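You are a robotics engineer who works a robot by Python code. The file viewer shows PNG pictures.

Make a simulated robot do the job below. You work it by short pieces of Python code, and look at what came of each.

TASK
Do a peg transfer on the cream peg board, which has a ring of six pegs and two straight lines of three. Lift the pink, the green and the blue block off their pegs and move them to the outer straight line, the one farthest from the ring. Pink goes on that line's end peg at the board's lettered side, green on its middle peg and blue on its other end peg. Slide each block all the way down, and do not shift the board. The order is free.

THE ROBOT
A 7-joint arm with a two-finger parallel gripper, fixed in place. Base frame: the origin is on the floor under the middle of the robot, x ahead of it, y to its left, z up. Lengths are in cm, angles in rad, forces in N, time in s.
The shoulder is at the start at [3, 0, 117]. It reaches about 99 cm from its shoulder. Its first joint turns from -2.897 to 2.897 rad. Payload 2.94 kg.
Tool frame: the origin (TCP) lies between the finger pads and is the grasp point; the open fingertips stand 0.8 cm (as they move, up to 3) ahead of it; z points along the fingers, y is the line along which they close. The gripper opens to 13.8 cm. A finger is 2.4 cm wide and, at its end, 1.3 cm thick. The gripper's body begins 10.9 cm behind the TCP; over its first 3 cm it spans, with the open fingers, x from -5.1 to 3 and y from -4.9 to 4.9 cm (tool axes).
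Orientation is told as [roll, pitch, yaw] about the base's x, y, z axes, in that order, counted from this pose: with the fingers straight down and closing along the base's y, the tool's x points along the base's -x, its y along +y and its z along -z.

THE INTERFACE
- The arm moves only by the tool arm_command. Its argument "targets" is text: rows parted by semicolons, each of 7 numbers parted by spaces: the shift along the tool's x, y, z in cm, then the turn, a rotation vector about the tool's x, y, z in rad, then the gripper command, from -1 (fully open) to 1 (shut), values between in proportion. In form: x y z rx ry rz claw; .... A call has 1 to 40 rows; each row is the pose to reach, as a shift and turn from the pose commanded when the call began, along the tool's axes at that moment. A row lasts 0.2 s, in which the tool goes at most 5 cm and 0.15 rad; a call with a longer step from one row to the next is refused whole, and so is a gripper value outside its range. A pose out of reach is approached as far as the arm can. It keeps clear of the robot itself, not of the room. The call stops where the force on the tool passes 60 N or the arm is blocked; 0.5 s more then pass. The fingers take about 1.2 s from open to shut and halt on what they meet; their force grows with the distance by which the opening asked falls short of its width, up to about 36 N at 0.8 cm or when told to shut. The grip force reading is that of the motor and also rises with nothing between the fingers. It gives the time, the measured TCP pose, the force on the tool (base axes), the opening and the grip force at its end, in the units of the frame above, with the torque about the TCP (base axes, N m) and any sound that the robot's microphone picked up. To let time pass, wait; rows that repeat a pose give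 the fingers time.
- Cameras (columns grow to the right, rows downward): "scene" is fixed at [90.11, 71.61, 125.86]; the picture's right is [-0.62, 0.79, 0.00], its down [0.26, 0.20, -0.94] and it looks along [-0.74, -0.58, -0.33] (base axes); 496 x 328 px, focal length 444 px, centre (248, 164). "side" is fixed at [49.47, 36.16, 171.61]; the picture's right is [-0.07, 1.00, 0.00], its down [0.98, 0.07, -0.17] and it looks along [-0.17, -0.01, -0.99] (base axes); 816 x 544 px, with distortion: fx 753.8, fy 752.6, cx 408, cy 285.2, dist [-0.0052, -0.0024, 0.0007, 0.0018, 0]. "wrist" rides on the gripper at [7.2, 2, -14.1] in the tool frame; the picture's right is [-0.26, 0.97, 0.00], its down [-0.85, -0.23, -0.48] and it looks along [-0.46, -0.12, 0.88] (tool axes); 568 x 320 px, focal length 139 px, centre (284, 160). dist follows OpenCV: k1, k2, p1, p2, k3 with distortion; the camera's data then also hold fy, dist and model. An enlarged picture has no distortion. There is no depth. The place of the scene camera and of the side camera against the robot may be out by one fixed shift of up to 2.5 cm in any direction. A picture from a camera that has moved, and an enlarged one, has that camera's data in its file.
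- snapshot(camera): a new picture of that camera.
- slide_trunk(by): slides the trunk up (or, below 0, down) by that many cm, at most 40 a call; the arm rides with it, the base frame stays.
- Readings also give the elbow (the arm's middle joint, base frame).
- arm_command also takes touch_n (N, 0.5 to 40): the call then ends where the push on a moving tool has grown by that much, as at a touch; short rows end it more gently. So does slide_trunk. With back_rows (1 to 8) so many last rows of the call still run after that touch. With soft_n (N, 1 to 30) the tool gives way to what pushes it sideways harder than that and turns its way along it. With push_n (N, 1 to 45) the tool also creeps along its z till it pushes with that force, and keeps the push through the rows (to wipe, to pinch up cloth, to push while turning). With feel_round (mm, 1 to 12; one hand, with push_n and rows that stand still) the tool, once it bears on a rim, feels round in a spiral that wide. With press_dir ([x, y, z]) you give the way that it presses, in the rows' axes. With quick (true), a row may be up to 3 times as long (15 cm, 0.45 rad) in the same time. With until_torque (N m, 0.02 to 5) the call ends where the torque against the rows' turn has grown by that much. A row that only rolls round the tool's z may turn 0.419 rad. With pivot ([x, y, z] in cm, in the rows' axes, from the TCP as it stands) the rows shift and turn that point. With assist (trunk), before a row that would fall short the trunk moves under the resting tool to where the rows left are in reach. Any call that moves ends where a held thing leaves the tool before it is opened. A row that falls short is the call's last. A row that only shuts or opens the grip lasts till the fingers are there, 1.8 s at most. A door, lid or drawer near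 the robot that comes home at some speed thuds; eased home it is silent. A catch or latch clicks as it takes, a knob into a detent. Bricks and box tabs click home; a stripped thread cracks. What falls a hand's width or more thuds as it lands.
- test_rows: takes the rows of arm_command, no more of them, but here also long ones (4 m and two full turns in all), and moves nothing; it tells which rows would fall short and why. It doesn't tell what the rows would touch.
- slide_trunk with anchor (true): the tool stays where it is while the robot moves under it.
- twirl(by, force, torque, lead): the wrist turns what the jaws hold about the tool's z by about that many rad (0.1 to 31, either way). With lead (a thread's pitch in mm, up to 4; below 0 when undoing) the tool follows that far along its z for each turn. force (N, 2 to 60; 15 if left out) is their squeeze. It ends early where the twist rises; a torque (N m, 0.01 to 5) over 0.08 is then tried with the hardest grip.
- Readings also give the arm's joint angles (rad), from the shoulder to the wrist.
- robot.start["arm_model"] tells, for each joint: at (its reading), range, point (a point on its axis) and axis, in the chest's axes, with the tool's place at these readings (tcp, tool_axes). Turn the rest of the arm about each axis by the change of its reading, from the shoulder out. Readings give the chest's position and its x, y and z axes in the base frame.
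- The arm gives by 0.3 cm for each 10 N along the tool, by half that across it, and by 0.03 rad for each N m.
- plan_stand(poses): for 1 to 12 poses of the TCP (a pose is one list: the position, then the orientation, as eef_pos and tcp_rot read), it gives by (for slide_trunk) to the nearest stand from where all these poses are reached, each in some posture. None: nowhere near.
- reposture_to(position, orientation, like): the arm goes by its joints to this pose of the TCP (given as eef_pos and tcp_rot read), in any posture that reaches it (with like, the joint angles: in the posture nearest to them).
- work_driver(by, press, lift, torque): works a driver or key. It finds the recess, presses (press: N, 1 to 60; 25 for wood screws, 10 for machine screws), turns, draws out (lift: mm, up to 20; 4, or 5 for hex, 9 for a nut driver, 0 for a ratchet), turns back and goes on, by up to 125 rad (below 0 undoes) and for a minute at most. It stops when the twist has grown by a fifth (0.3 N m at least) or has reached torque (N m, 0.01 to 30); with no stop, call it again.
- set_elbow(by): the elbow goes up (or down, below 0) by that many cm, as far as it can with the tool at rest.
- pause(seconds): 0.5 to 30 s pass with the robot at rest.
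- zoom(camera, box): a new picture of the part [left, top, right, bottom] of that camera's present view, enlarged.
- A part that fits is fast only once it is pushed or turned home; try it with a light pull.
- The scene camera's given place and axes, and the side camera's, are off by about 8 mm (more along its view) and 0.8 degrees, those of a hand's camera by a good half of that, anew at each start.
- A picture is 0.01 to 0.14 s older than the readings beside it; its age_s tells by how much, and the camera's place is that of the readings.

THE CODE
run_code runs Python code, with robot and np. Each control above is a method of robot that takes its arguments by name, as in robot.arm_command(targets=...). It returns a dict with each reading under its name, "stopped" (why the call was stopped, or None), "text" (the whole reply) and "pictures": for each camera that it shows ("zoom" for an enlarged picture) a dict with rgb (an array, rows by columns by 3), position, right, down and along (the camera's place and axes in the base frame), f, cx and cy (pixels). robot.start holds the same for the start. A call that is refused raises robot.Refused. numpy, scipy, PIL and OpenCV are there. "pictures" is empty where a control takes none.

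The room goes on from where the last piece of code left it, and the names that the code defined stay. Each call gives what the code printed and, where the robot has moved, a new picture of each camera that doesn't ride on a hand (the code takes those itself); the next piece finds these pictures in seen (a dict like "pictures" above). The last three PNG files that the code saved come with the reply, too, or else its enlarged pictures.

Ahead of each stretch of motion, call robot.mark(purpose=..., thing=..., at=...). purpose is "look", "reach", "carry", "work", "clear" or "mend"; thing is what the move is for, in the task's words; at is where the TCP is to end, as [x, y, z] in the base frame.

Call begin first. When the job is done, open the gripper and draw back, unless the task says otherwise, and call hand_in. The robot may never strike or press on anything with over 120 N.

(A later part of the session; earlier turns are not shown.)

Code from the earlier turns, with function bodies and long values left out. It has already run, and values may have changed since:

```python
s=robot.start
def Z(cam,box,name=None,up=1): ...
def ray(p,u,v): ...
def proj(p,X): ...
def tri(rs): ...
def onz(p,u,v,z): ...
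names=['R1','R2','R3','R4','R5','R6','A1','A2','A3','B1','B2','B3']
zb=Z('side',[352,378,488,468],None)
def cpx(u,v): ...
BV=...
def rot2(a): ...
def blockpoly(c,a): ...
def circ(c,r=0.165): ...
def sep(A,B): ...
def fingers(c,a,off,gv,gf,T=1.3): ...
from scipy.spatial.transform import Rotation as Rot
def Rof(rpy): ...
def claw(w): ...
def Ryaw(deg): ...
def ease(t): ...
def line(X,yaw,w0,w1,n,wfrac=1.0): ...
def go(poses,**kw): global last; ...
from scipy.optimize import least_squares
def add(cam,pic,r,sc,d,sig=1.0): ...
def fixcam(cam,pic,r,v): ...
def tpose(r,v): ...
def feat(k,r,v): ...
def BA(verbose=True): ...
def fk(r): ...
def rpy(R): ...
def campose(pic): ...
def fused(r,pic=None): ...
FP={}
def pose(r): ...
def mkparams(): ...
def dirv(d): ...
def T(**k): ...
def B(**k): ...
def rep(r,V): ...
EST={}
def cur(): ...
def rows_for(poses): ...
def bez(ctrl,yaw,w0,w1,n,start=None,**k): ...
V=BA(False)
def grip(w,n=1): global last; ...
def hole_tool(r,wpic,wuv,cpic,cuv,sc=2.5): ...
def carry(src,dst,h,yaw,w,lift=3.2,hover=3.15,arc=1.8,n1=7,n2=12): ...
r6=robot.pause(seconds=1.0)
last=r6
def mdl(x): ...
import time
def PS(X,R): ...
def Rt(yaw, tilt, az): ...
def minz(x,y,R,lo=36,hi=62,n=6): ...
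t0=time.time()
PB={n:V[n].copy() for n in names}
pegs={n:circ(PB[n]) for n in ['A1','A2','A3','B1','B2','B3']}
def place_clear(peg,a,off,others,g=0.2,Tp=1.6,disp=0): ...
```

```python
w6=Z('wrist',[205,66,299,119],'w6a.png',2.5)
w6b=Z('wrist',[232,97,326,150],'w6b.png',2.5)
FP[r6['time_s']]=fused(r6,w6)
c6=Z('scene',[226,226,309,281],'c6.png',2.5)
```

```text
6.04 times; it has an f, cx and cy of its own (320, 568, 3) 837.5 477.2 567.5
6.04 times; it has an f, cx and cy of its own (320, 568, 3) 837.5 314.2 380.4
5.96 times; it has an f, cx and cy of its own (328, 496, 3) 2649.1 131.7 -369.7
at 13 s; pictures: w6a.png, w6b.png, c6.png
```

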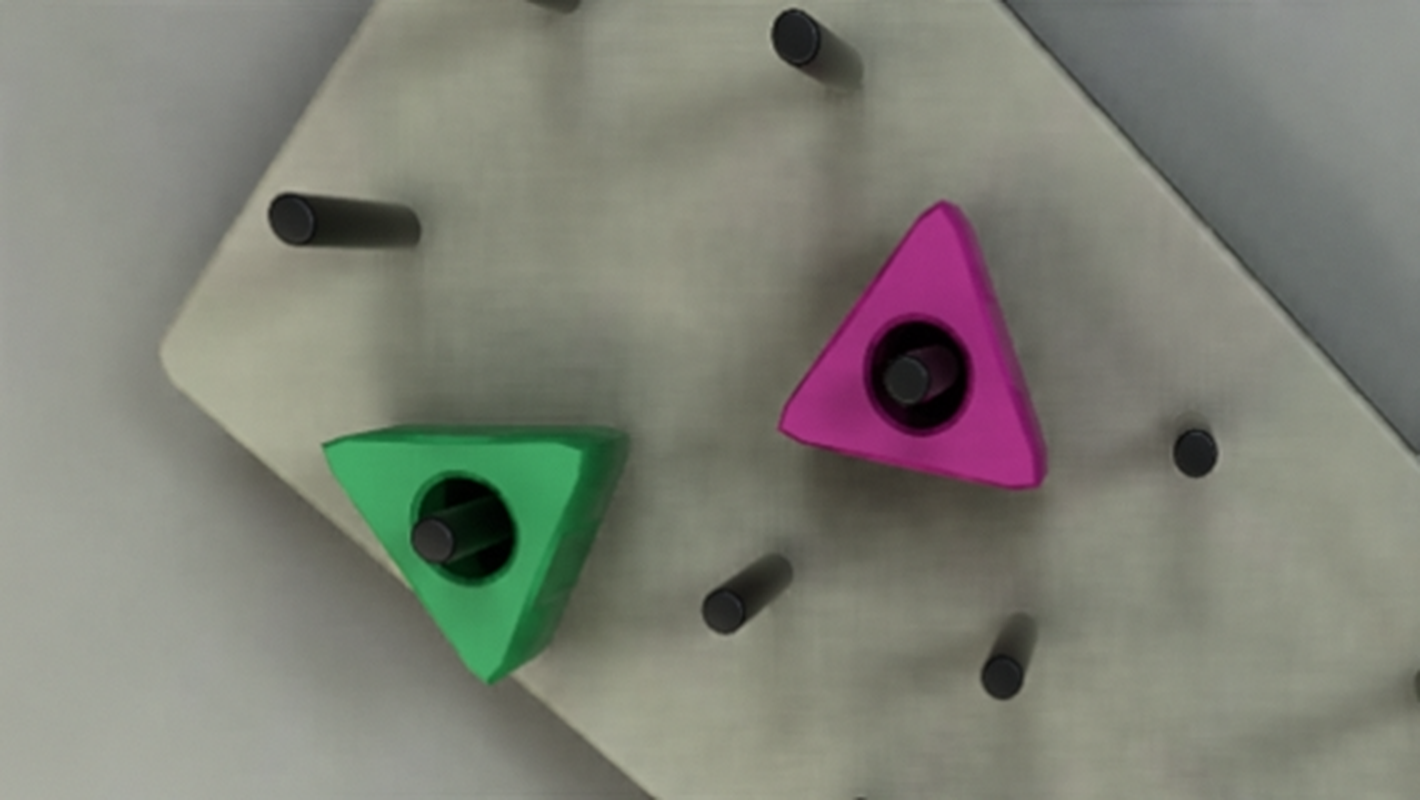

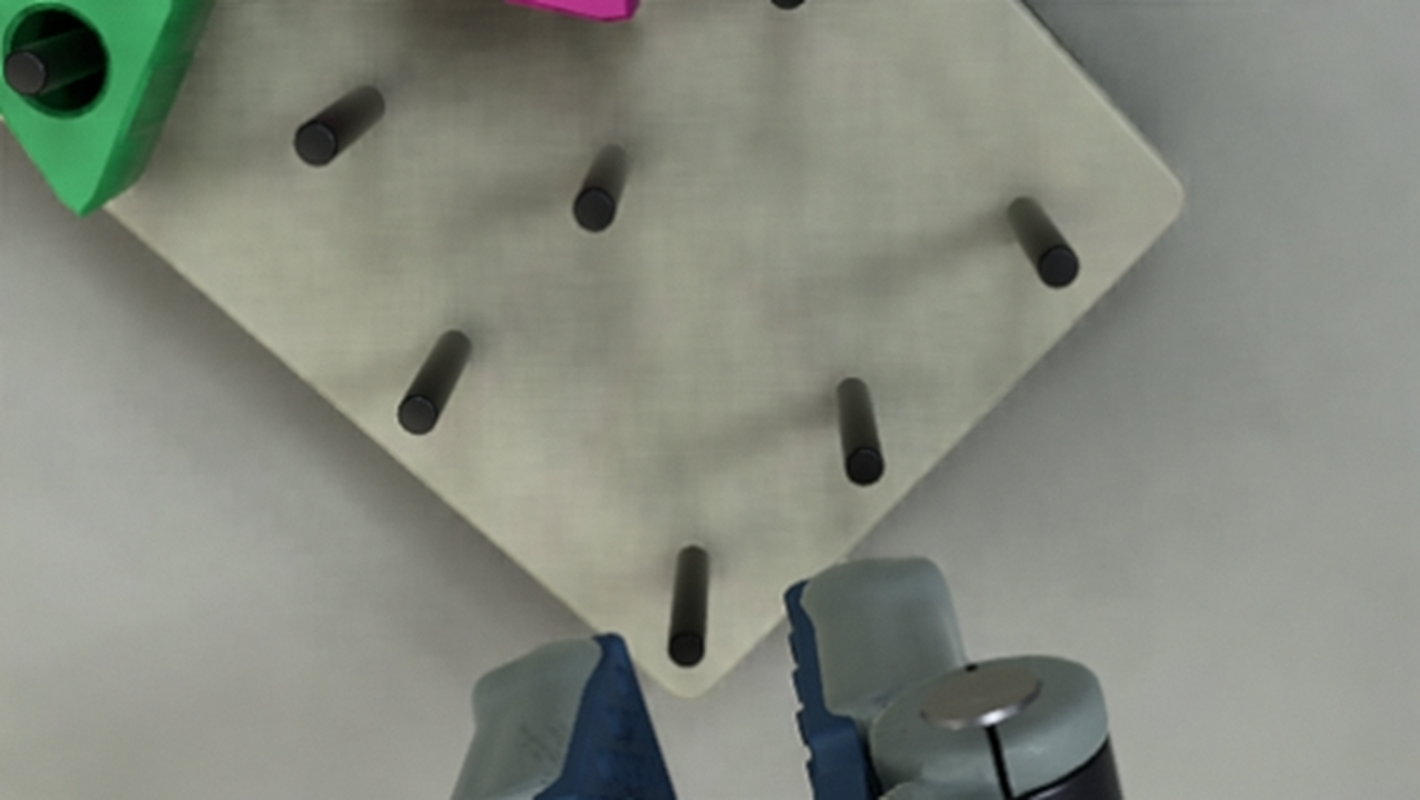

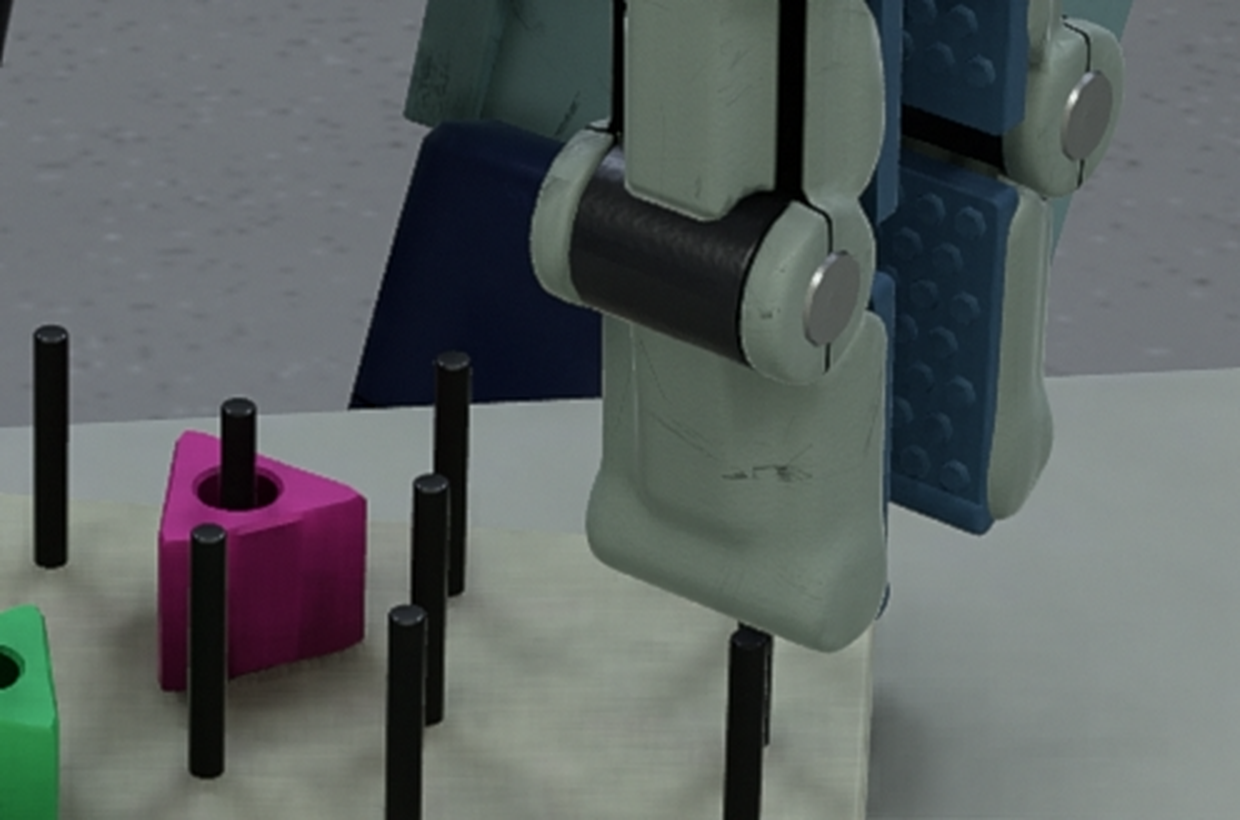

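```python
add('wrist',w6,r6,2.5,T(R2=(796,37),R6=(292,218),R5=(434,541),R3=(907,380),R4=(724,611),A1=(1195,453),A2=(1002,677)),0.7)
add('wrist',w6b,r6,2.5,T(A3=(418,414),B1=(1058,267),B2=(864,466),B3=(686,649)),0.7)
add('wrist',w6b,r6,2.5,B(A3=(454,347),B2=(852,394),B3=(693,561),B1=(1024,215)))
add('wrist',w6b,r6,2.5,{('kd',1,1):(980,695)},1.5)
add('scene',c6,r6,2.5,{('kd',-1,-1):(830,298),('kd',-1,1):(1085,114)},1.3)
V=BA(False);rep(r6,V);print(V['R3'],V['ztop'],V['wrist_t'],V[('zt',r6['time_s'])])
ZB=float(V['ztop'][0]-V['L'][0]);ZP=float(V['ztop'][0])
EST[r6['time_s']]=tpose(r6,V)
q=fixcam('side',zb,s,V)
BL={}
for n,vs in BV.items():
    W=np.array([onz(q,*cpx(*u),ZB+1.6)[:2] for u in vs]);c=W.mean(0)
    a=np.arctan2(*(W-c).T[::-1]);a0=np.angle(np.exp(3j*a).mean())/3
    BL[n]=(c,a0);print(n,c,np.degrees(a0),np.linalg.norm(W-c,axis=1))
q=fixcam('wrist',w6,r6,V)
pv=onz(q,779/2.5,428/2.5,ZB+1.58)[:2];gv_=onz(q,629/2.5,436/2.5,ZB+0.03)[:2]
print(pv,gv_,(pv-V['R3'])@dirv(4.3),(gv_-V['R3'])@dirv(4.3),(V['R4']-V['R3'])@dirv(94.3),(V['A1']-V['R3'])@dirv(94.3))
gp=V['R3']+(1.27+0.11-2.35/2)*dirv(4.0)+0.7*dirv(-86)
robot.mark(purpose='reach',thing='pink block',at=[float(gp[0]),float(gp[1]+0.25),ZB+3.35])
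p,_=cur()
r7=go(bez([[*(0.5*p[:2]+0.5*gp),98.5],[*gp,98.8],[*gp,98.0],[*gp,ZB+1.63+0.45+2.95]],94.0,1.45,2.35,10,wr=(0,0.2)))
w7=Z('wrist',[242,122,336,175],'w7.png',2.5)
FP[r7['time_s']]=fused(r7,w7)
w7b=Z('wrist',[212,105,306,158],'w7b.png',2.5)
c7=Z('scene',[200,228,283,283],'c7.png',2.5)
```

```text
rms 0.41702374343001447
read [49.09, 46.02, 97.94] [0.003, 0.0, 1.589] fk [49.1297 46.0172 97.8987] [0.0066 0.0009 1.5884]
est [49.1284 46.0572 97.9499] [ 0.005  -0.0008  1.5892] 91.05306091460615 tipmid [49.1136 46.0591 95.02  ]
[49.2813 39.4788] [94.0387] [-0.4611  0.1284  0.1039] [2.8154]
pink [49.2872 39.4809] 4.3229420219342956 [1.254  1.2601 1.2452]
blue [51.3975 36.1277] 4.324210304366256 [1.2429 1.2492 1.2461]
green [53.2491 39.629 ] -44.79471661662826 [1.2729 1.2625 1.2545]
[50.5029 39.5682] [52.0688 39.3241] 1.2249186289463854 2.768046209875177 1.0742131108274413 1.1967401923276144
time_s: 15.1
eef_pos: [49.7, 39.04, 96.56]
tcp_rot: [0.002, 0.0, 1.646]
force: [0.4, 0.3, -0.2]
moment: [0.0, 0.03, 0.01]
width: 2.42
grasp_force: 0.2
joint angles: [-0.517, 0.855, 0.309, 1.276, -0.265, 1.052, -0.791]
elbow: [28.21, 15.41, 138.08]
joints allow a turn about the tool's z of: [4.363, -2.618]
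trunk travel left (down, up): [-39.1, 6.3]
chest position: [0.02, -0.07, 117.05]
chest axes: [[1.0, 0.0, 0.0001], [0.0, 1.0, 0.0], [-0.0001, 0.0, 1.0]]
6.04 times; it has an f, cx and cy of its own (320, 568, 3) 837.5 253.8 229.4
6.04 times; it has an f, cx and cy of its own (320, 568, 3) 837.5 434.9 332.1
5.96 times; it has an f, cx and cy of its own (328, 496, 3) 2649.1 286.8 -381.7
at 15 s; pictures: scene, side, w7.png, w7b.png, c7.png
```

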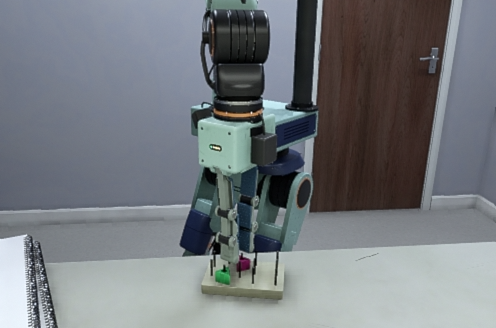

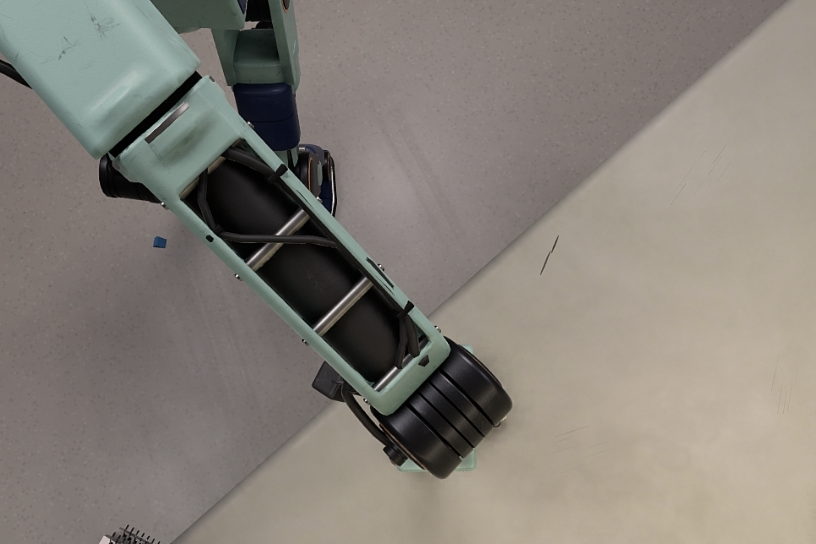

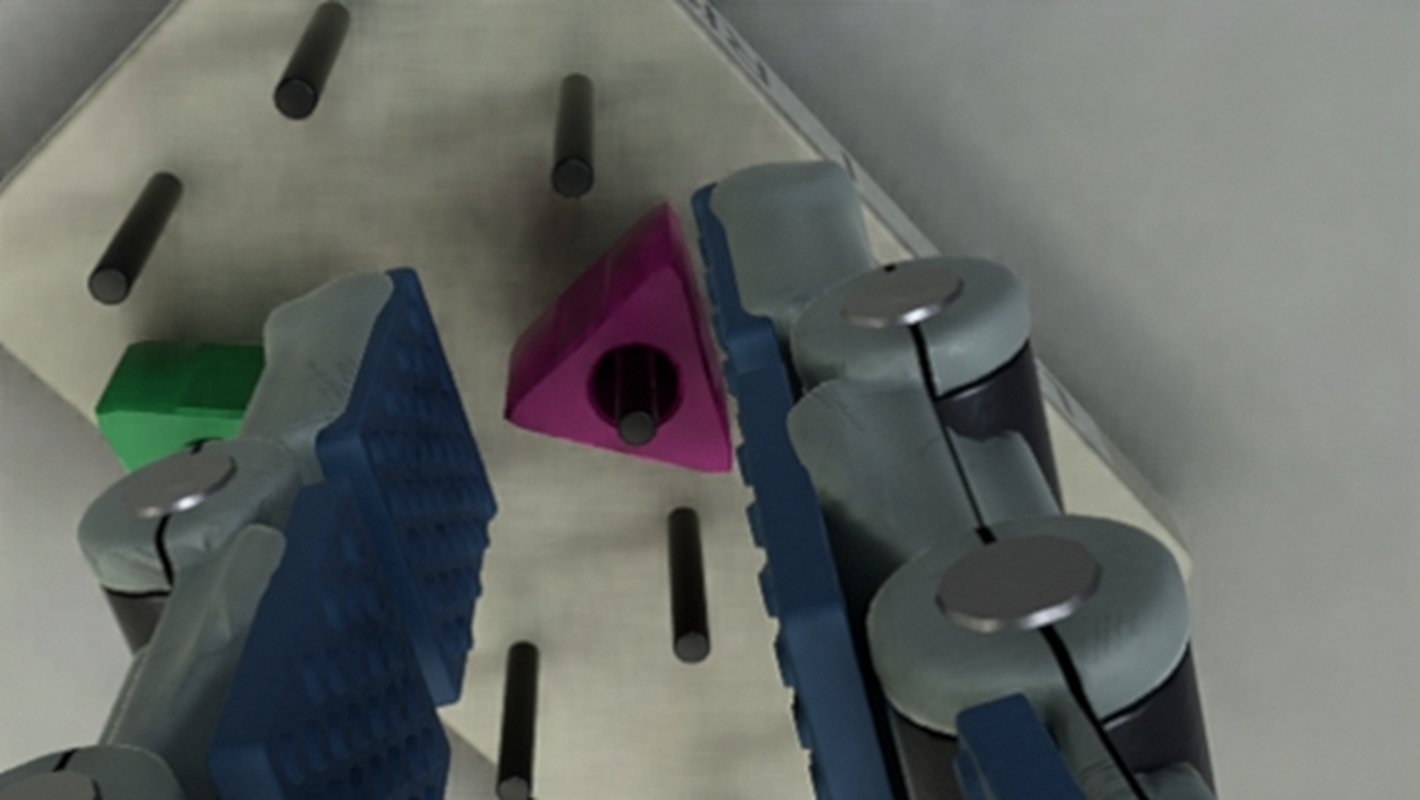

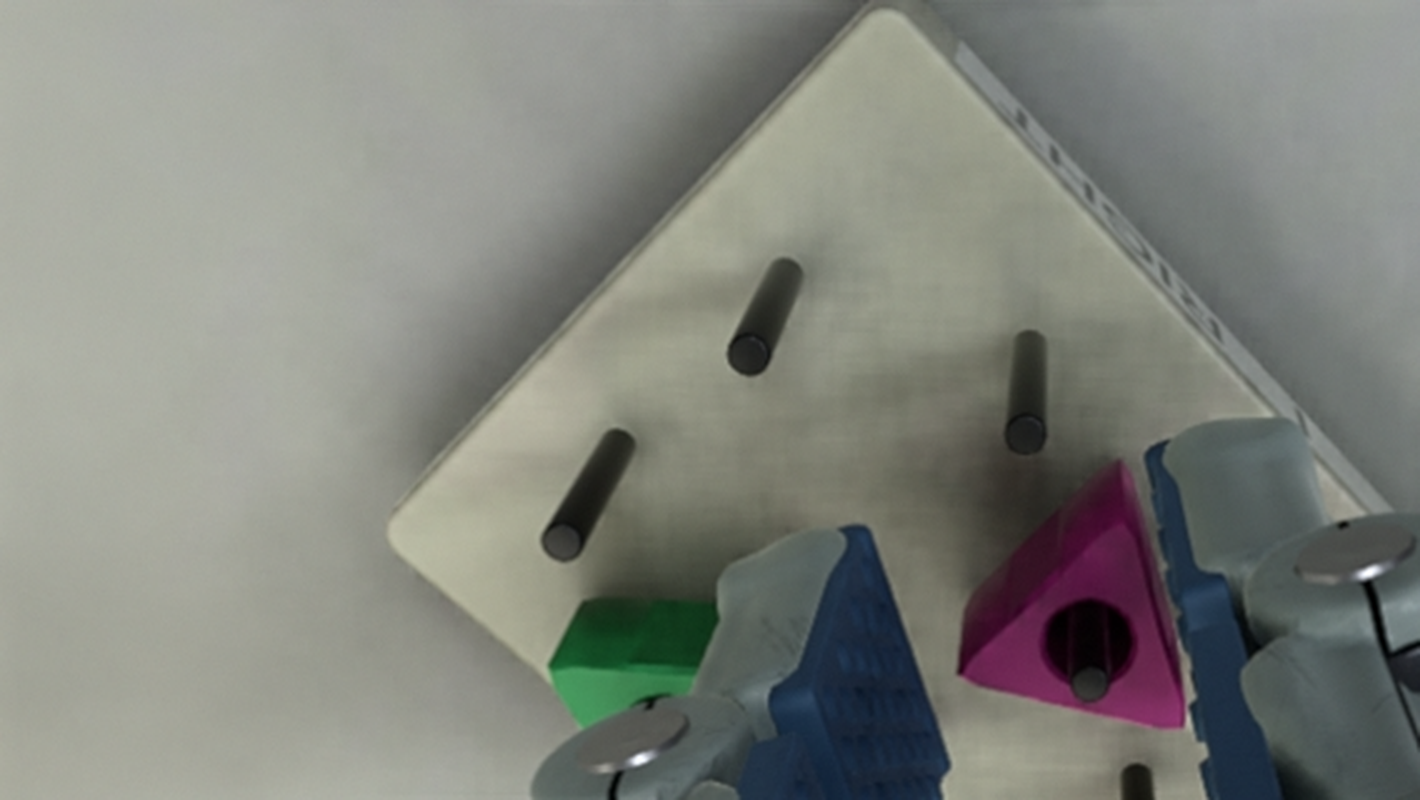

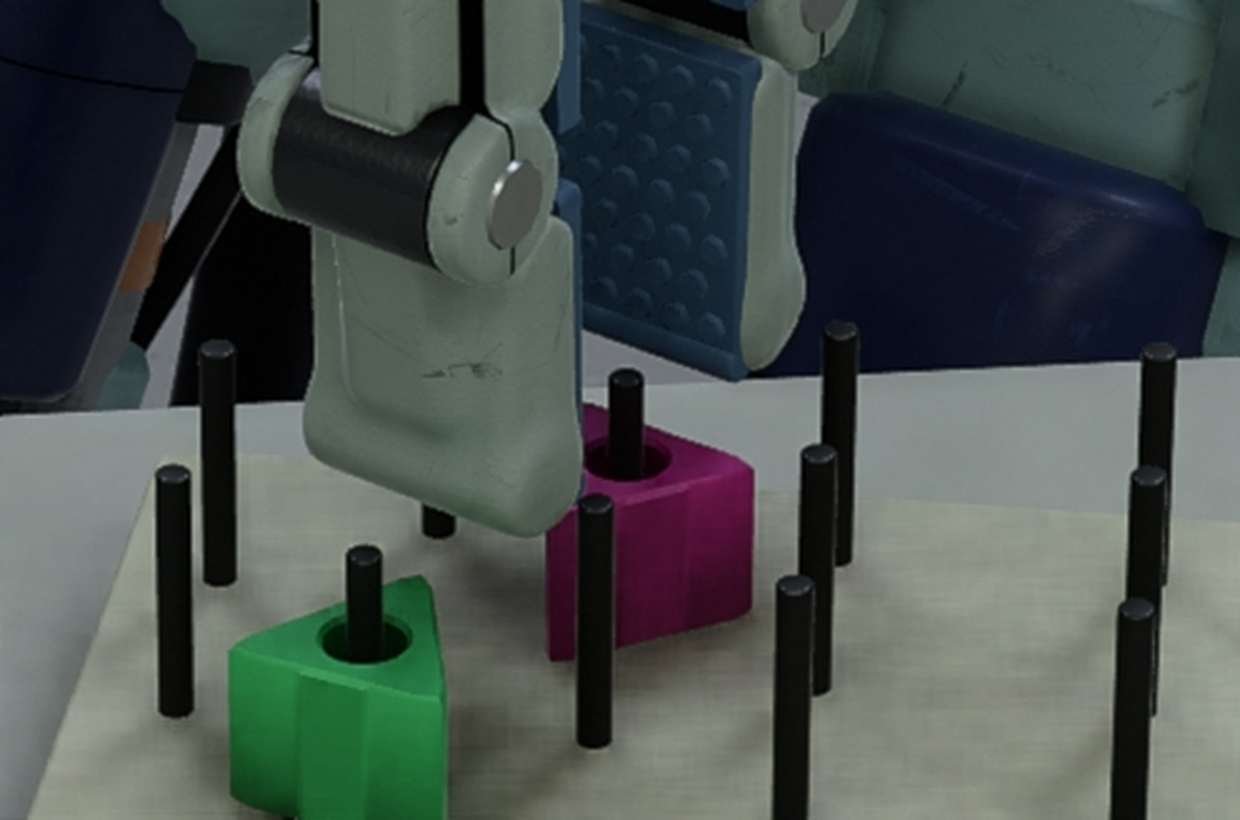

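```python
add('wrist',w7,r7,2.5,T(R1=(296,98),R2=(573,178),R6=(110,285),R3=(637,427),A2=(692,647),A3=(514,789)),0.7)
add('wrist',w7,r7,2.5,B(R1=(332,18),R2=(576,90),R6=(165,188),A2=(683,520),A3=(523,653)))
add('wrist',w7,r7,2.5,{('kd',1,-1):(180,484),('kd',1,1):(903,294),('km',1,1):(1018,580),('tip',1,-1):(403,283),('tip',-1,-1):(484,506),('tip',1,1):(707,201)},1.5)
add('scene',c7,r7,2.5,{('kd',-1,-1):(514,204),('tip',-1,1):(733,365)},1.3)
V=BA(False);rep(r7,V);print(V['R3'],V['ztop'],V[('zt',r7['time_s'])],V[('dw',r7['time_s'])])
EST[r7['time_s']]=tpose(r7,V)
def intool(X,r=None):
    p,R=cur() if r is None else tpose(r,V);return R.T@(np.array(X)-p)
print('pink c',intool([*V['R3'],93.1]),'R4',intool([*V['R4'],93.6]),'A1',intool([*V['A1'],93.6]))
print('green v',intool([*(V['R5']+1.265*dirv(195.2)),93.1]),'pink v',intool([*(V['R3']+1.255*dirv(4.3)),93.1]))
```

```text
rms 0.41209426891001555
read [49.7, 39.04, 96.56] [0.002, 0.0, 1.646] fk [49.504  38.9674 96.4848] [ 0.0026 -0.0005  1.6485]
est [49.5831 38.9123 96.5198] [ 0.0023 -0.0002  1.6461] 94.31241588576862 tipmid [49.5764 38.9122 93.5898]
[49.2859 39.5022] [94.0371] [2.8829] [-0.0234 -0.0118]
pink c [-0.6101  0.2442  3.4205] R4 [-1.6834 -1.7815  2.9161] A1 [-1.8065  2.1745  2.9251]
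green v [-0.2269 -2.4799  3.4142] pink v [-0.6098 -1.0108  3.4176]
at 15 s; pictures: none, as the robot has not moved
```

```python
p,R=cur()
tg=p+R@np.array([-0.14,0.07,0]);
r8=go(bez([[*tg[:2],p[2]-0.2],[*tg[:2],p[2]-0.8],[*tg[:2],94.75]],94.3,2.35,2.35,7),touch_n=3)
w8=Z('wrist',[242,122,336,175],'w8.png',2.5)
FP[r8['time_s']]=fused(r8,w8)
c8=Z('scene',[200,228,283,283],'c8.png',2.5)
```

```text
time_s: 17.0
eef_pos: [49.59, 39.0, 94.69]
tcp_rot: [0.002, 0.0, 1.646]
force: [0.6, 0.1, 0.4]
moment: [0.0, 0.0, -0.01]
width: 2.42
grasp_force: 0.1
joint angles: [-0.52, 0.878, 0.302, 1.286, -0.272, 1.019, -0.784]
elbow: [28.42, 15.6, 137.53]
joints allow a turn about the tool's z of: [4.363, -2.618]
trunk travel left (down, up): [-39.1, 6.3]
chest position: [0.02, -0.08, 117.05]
chest axes: [[1.0, 0.0, 0.0001], [0.0, 1.0, 0.0001], [-0.0001, -0.0001, 1.0]]
6.04 times; it has an f, cx and cy of its own (320, 568, 3) 837.5 253.8 229.4
5.96 times; it has an f, cx and cy of its own (328, 496, 3) 2649.1 286.8 -381.7
at 17 s; pictures: scene, side, w8.png, c8.png
```

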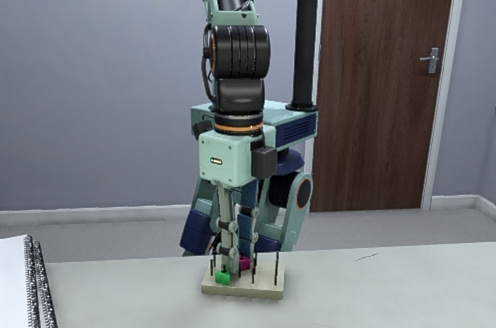

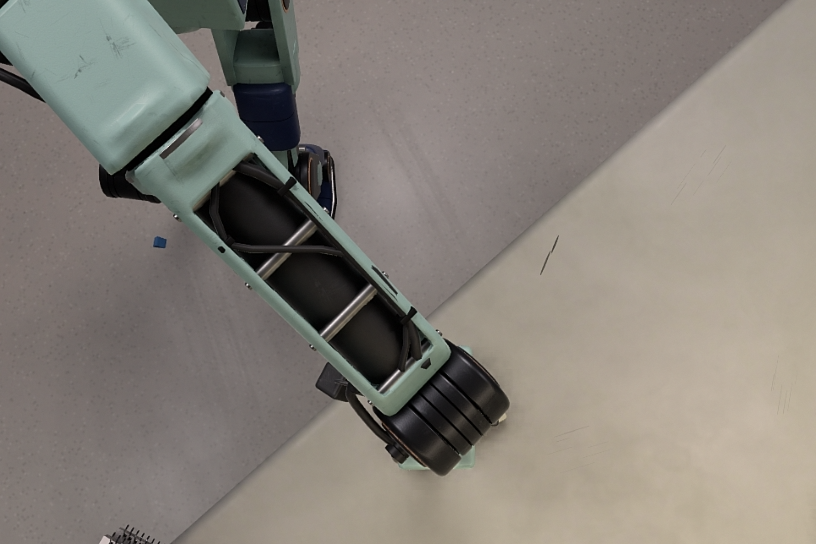

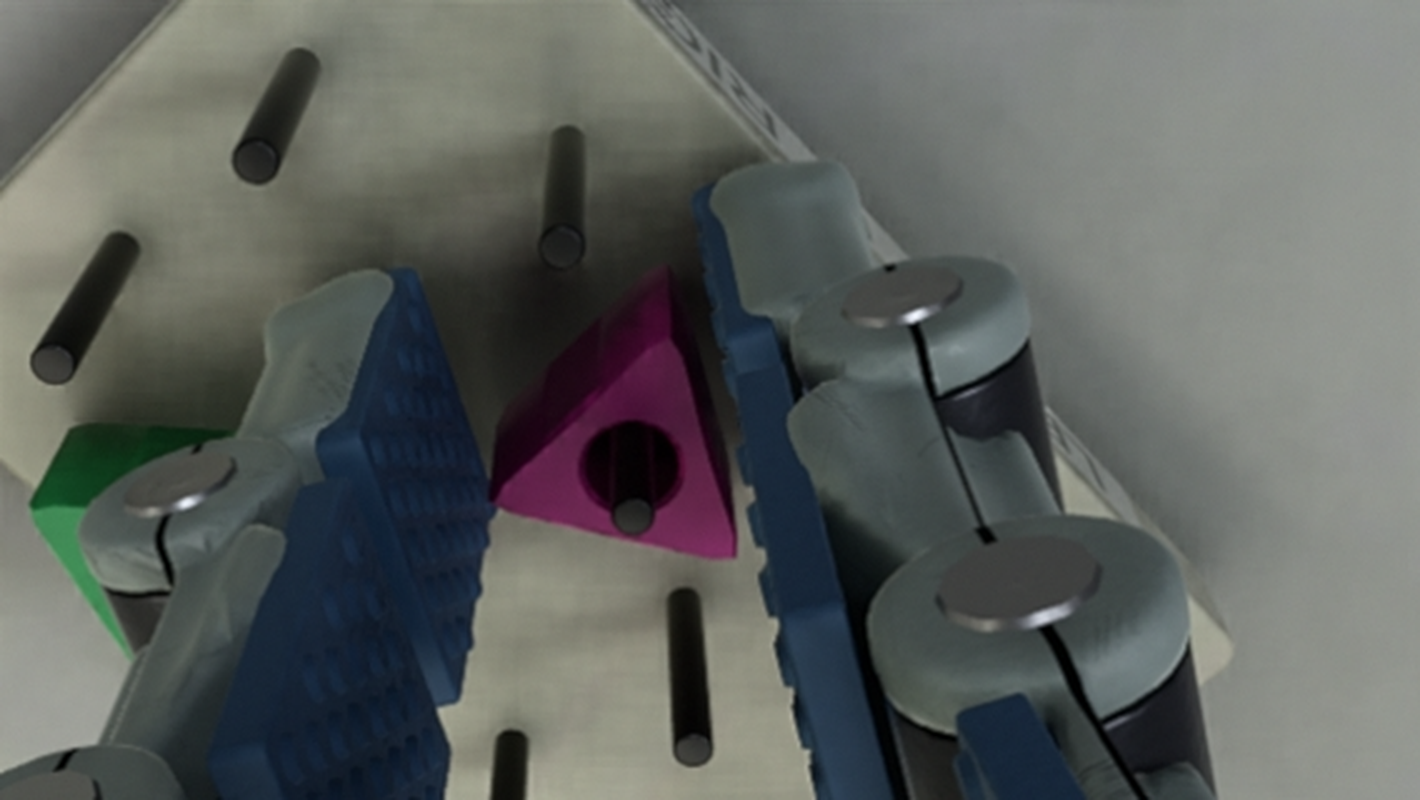

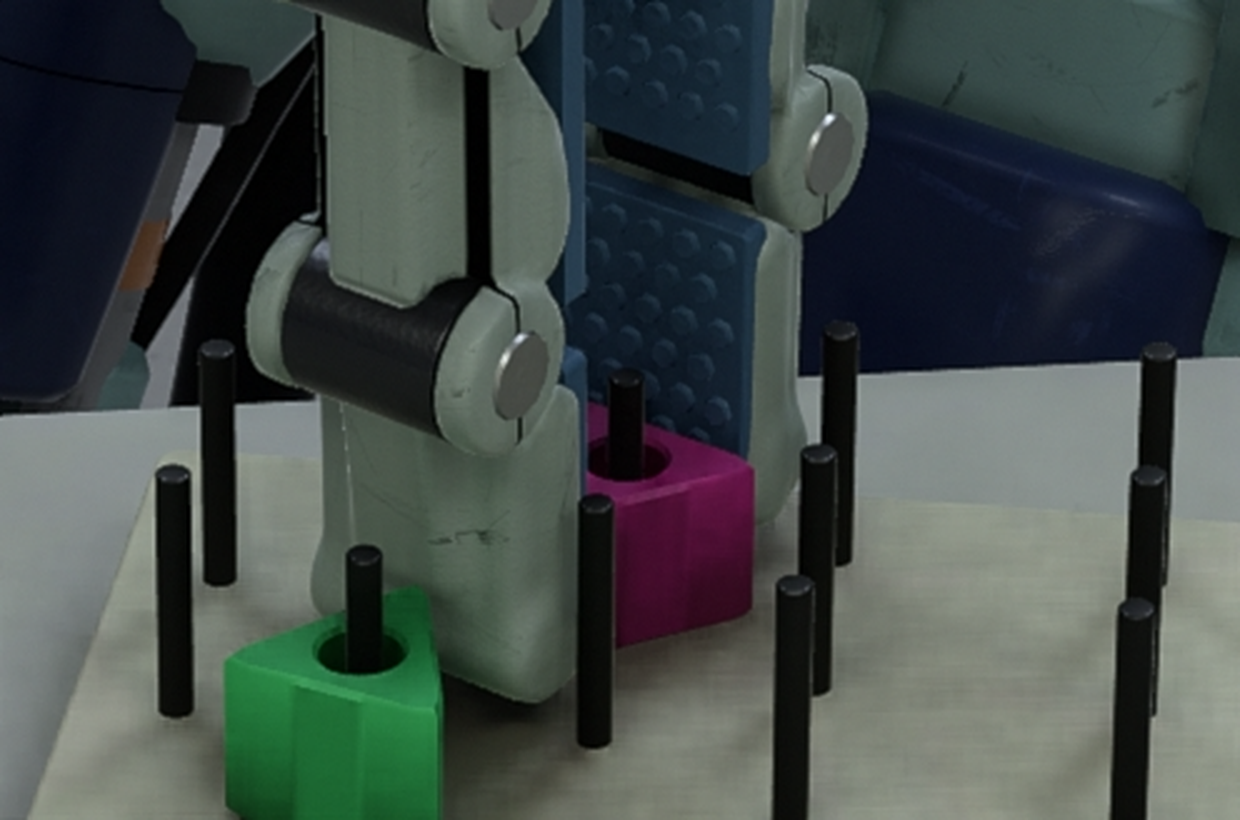

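```python
def locate(r,items):
    # items: (cam,pic,dict) ; solves only this pose
    t=r['time_s']
    def res(x):
        v=dict(V);v[('dp',t)]=x[:3];v[('dr',t)]=x[3:6];v[('zt',t)]=np.array([2.9]);v[('dw',t)]=np.zeros(2)
        o=[(proj(fixcam(c,pic,r,v),feat(k,r,v))-np.array(uv)/2.5)/(0.7 if c=='wrist' else 1.5) for c,pic,d in items for k,uv in d.items()]
        return np.concatenate(o+[x[:3]/.07,x[3:]/.0013])
    so=least_squares(res,np.zeros(6),x_scale=[.05]*3+[.001]*3)
    V[('dp',t)]=so.x[:3];V[('dr',t)]=so.x[3:];EST[t]=tpose(r,V)
    print('rms',np.sqrt((so.fun[:-6]**2).mean()),'dp',so.x[:3]);rep(r,V)
locate(r8,[('wrist',w8,T(R1=(256,161),R2=(562,247),R6=(53,364),R3=(633,516),A2=(693,750))),('scene',c8,{('kd',-1,-1):(520,376),('kd',-1,1):(827,154)})])
print('pink c',intool([*V['R3'],93.1]),'R4',intool([*V['R4'],93.6]))
print('green v',intool([*(V['R5']+1.265*dirv(195.2)),93.1]),'pink v',intool([*(V['R3']+1.255*dirv(4.3)),93.1]))
r9=grip(1.82);EST[r9['time_s']]=EST[r8['time_s']]
w9=Z('wrist',[242,122,336,175],'w9.png',2.5)
c9=Z('scene',[200,228,283,283],'c9.png',2.5)
```

```text
rms 0.4055973936778052 dp [-0.031   0.0083  0.0445]
read [49.59, 39.0, 94.69] [0.002, 0.0, 1.646] fk [49.5389 38.8957 94.7488] [0.0012 0.0009 1.6458]
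est [49.5335 38.9561 94.7639] [0.0017 0.0004 1.6454] 94.27364375947653 tipmid [49.5287 38.9546 91.8339]
pink c [-0.5637  0.2034  1.664 ] R4 [-1.6382 -1.8219  1.1602]
green v [-0.1824 -2.5209  1.6596] pink v [-0.5643 -1.0516  1.6619]
time_s: 17.7
eef_pos: [49.56, 38.95, 94.78]
tcp_rot: [0.002, 0.0, 1.646]
force: [-0.1, 0.0, 0.4]
mean force: [-0.12, -0.21, 0.17]
moment: [-0.02, 0.0, -0.03]
width: 1.95
grasp_force: 4.9
joint angles: [-0.52, 0.878, 0.304, 1.285, -0.272, 1.021, -0.784]
elbow: [28.28, 15.72, 137.48]
joints allow a turn about the tool's z of: [4.363, -2.618]
trunk travel left (down, up): [-39.1, 6.3]
chest position: [0.03, -0.07, 117.05]
chest axes: [[1.0, 0.0, 0.0], [0.0, 1.0, 0.0], [0.0, 0.0, 1.0]]
6.04 times; it has an f, cx and cy of its own (320, 568, 3) 837.5 253.8 229.4
5.96 times; it has an f, cx and cy of its own (328, 496, 3) 2649.1 286.8 -381.7
at 18 s; pictures: scene, side, w9.png, c9.png
```

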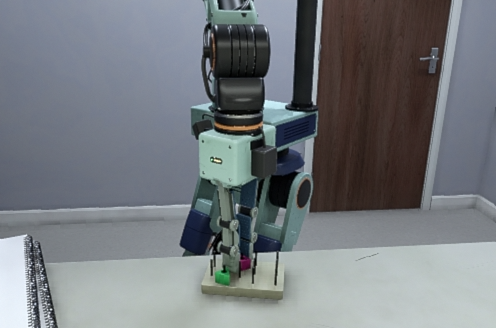

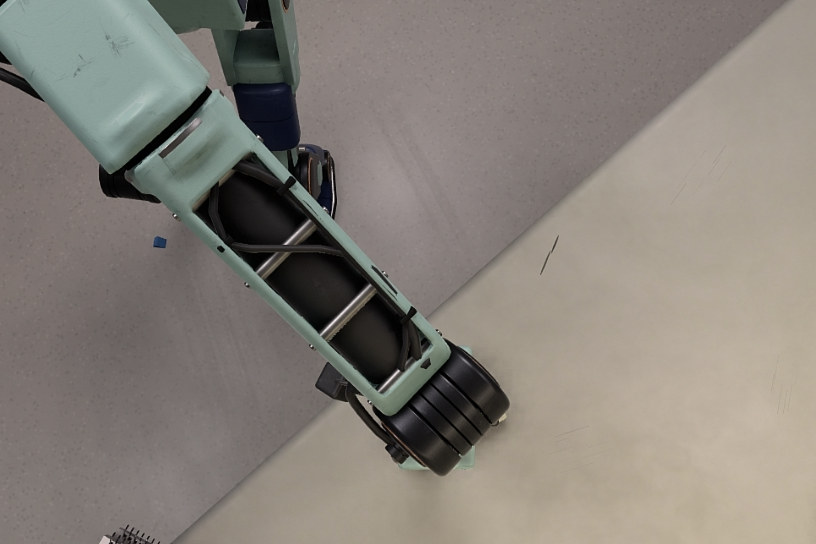

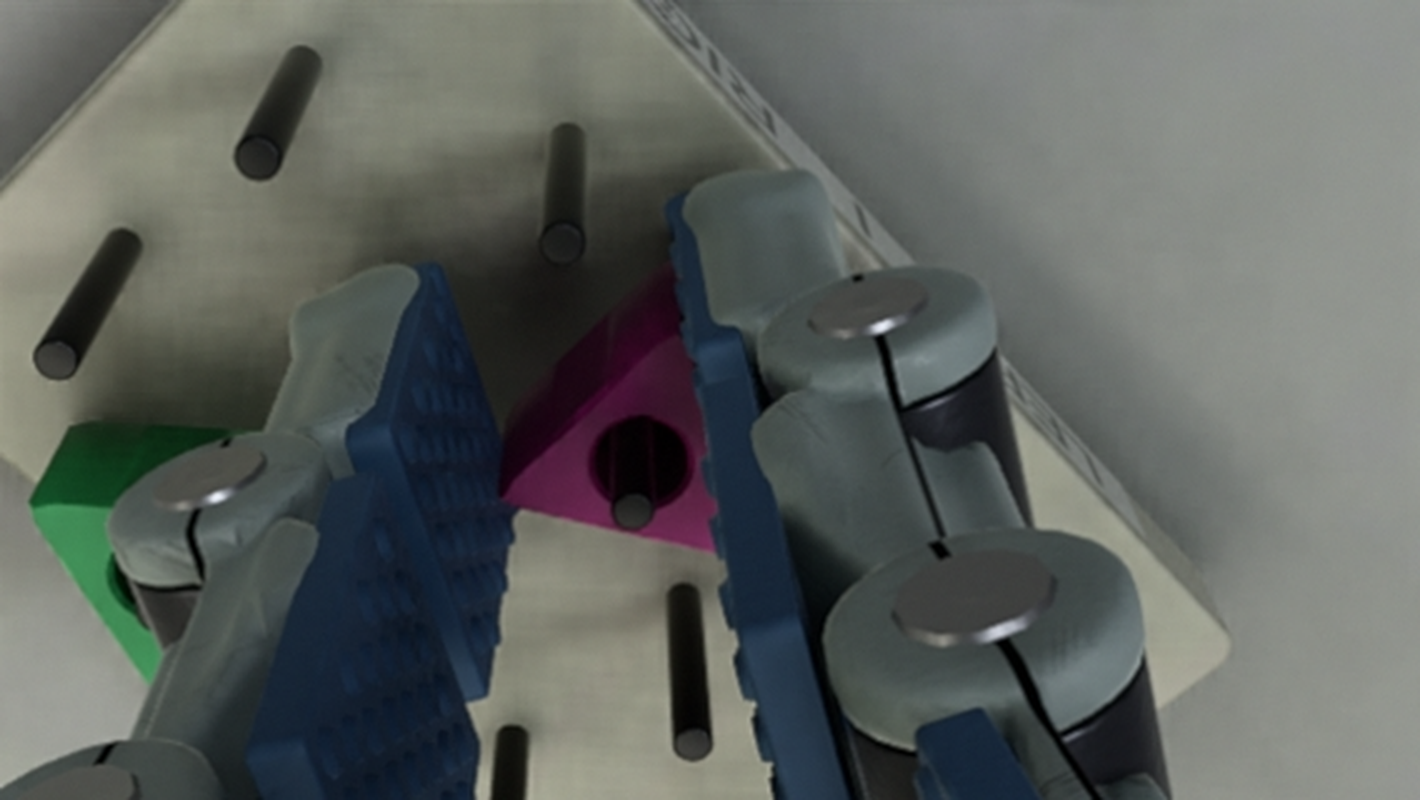

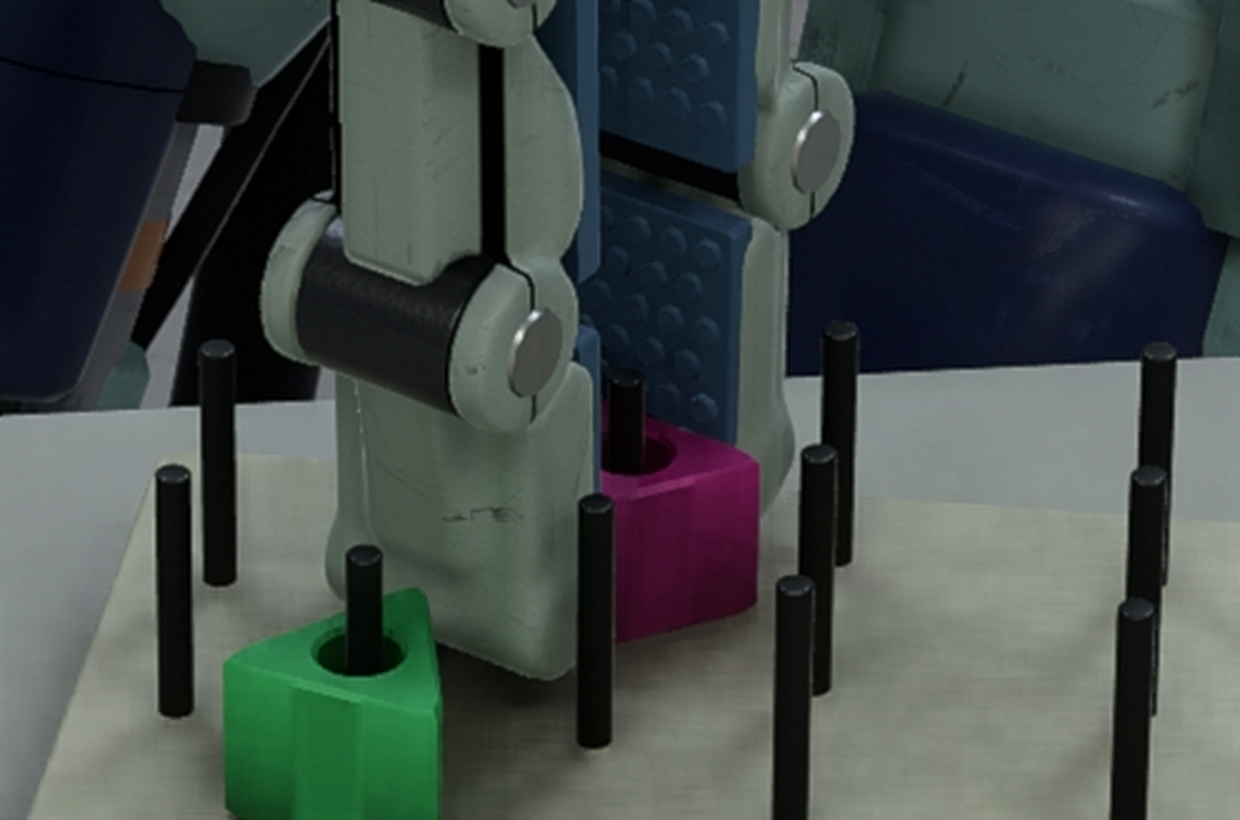

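```python
robot.mark(purpose='carry',thing='pink block',at=[45.8,42.6,94.75])
def raw(rows,**kw):
    global last
    r=robot.arm_command(targets='; '.join(' '.join(f'{x:.4f}' for x in [*q[:6],claw(q[6])]) for q in rows),**kw);last=r;print(r['text']);return r
r10=raw([(-0.02,-0.03,-0.25,0,0,0,1.82),(-0.03,-0.05,-0.5,0,0,0,1.82),(-0.03,-0.05,-0.7,0,0,0,1.82)])
w10=Z('wrist',[242,122,336,175],'w10.png',2.5)
r11=robot.pause(seconds=2.0);last=r11;print(r11['text'])
w11=Z('wrist',[242,122,336,175],'w11.png',2.5)
c11=Z('scene',[200,228,283,283],'c11.png',2.5)
```

```text
time_s: 18.8
eef_pos: [49.59, 39.01, 95.54]
tcp_rot: [0.002, 0.0, 1.646]
force: [-0.1, 0.8, -0.8]
moment: [-0.01, 0.03, 0.0]
width: 1.95
grasp_force: 5.1
joint angles: [-0.518, 0.871, 0.305, 1.276, -0.269, 1.037, -0.785]
elbow: [27.97, 15.7, 137.86]
joints allow a turn about the tool's z of: [4.363, -2.618]
trunk travel left (down, up): [-39.1, 6.3]
chest position: [0.04, -0.07, 117.05]
chest axes: [[1.0, 0.0, -0.0001], [0.0, 1.0, 0.0], [0.0001, 0.0, 1.0]]
6.04 times; it has an f, cx and cy of its own (320, 568, 3) 837.5 253.8 229.4
time_s: 20.8
eef_pos: [49.54, 39.05, 95.54]
tcp_rot: [0.002, 0.001, 1.646]
force: [-0.2, -0.5, 0.0]
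mean force: [-0.05, -0.02, -0.02]
moment: [-0.02, 0.0, -0.02]
width: 1.95
grasp_force: 4.9
joint angles: [-0.52, 0.871, 0.305, 1.278, -0.269, 1.035, -0.785]
elbow: [27.97, 15.7, 137.86]
trunk travel left (down, up): [-39.1, 6.3]
chest position: [0.03, -0.07, 117.05]
chest axes: [[1.0, 0.0, 0.0], [0.0, 1.0, 0.0], [0.0, 0.0, 1.0]]
6.04 times; it has an f, cx and cy of its own (320, 568, 3) 837.5 253.8 229.4
5.96 times; it has an f, cx and cy of its own (328, 496, 3) 2649.1 286.8 -381.7
at 21 s; pictures: scene, side, w10.png, w11.png, c11.png
```

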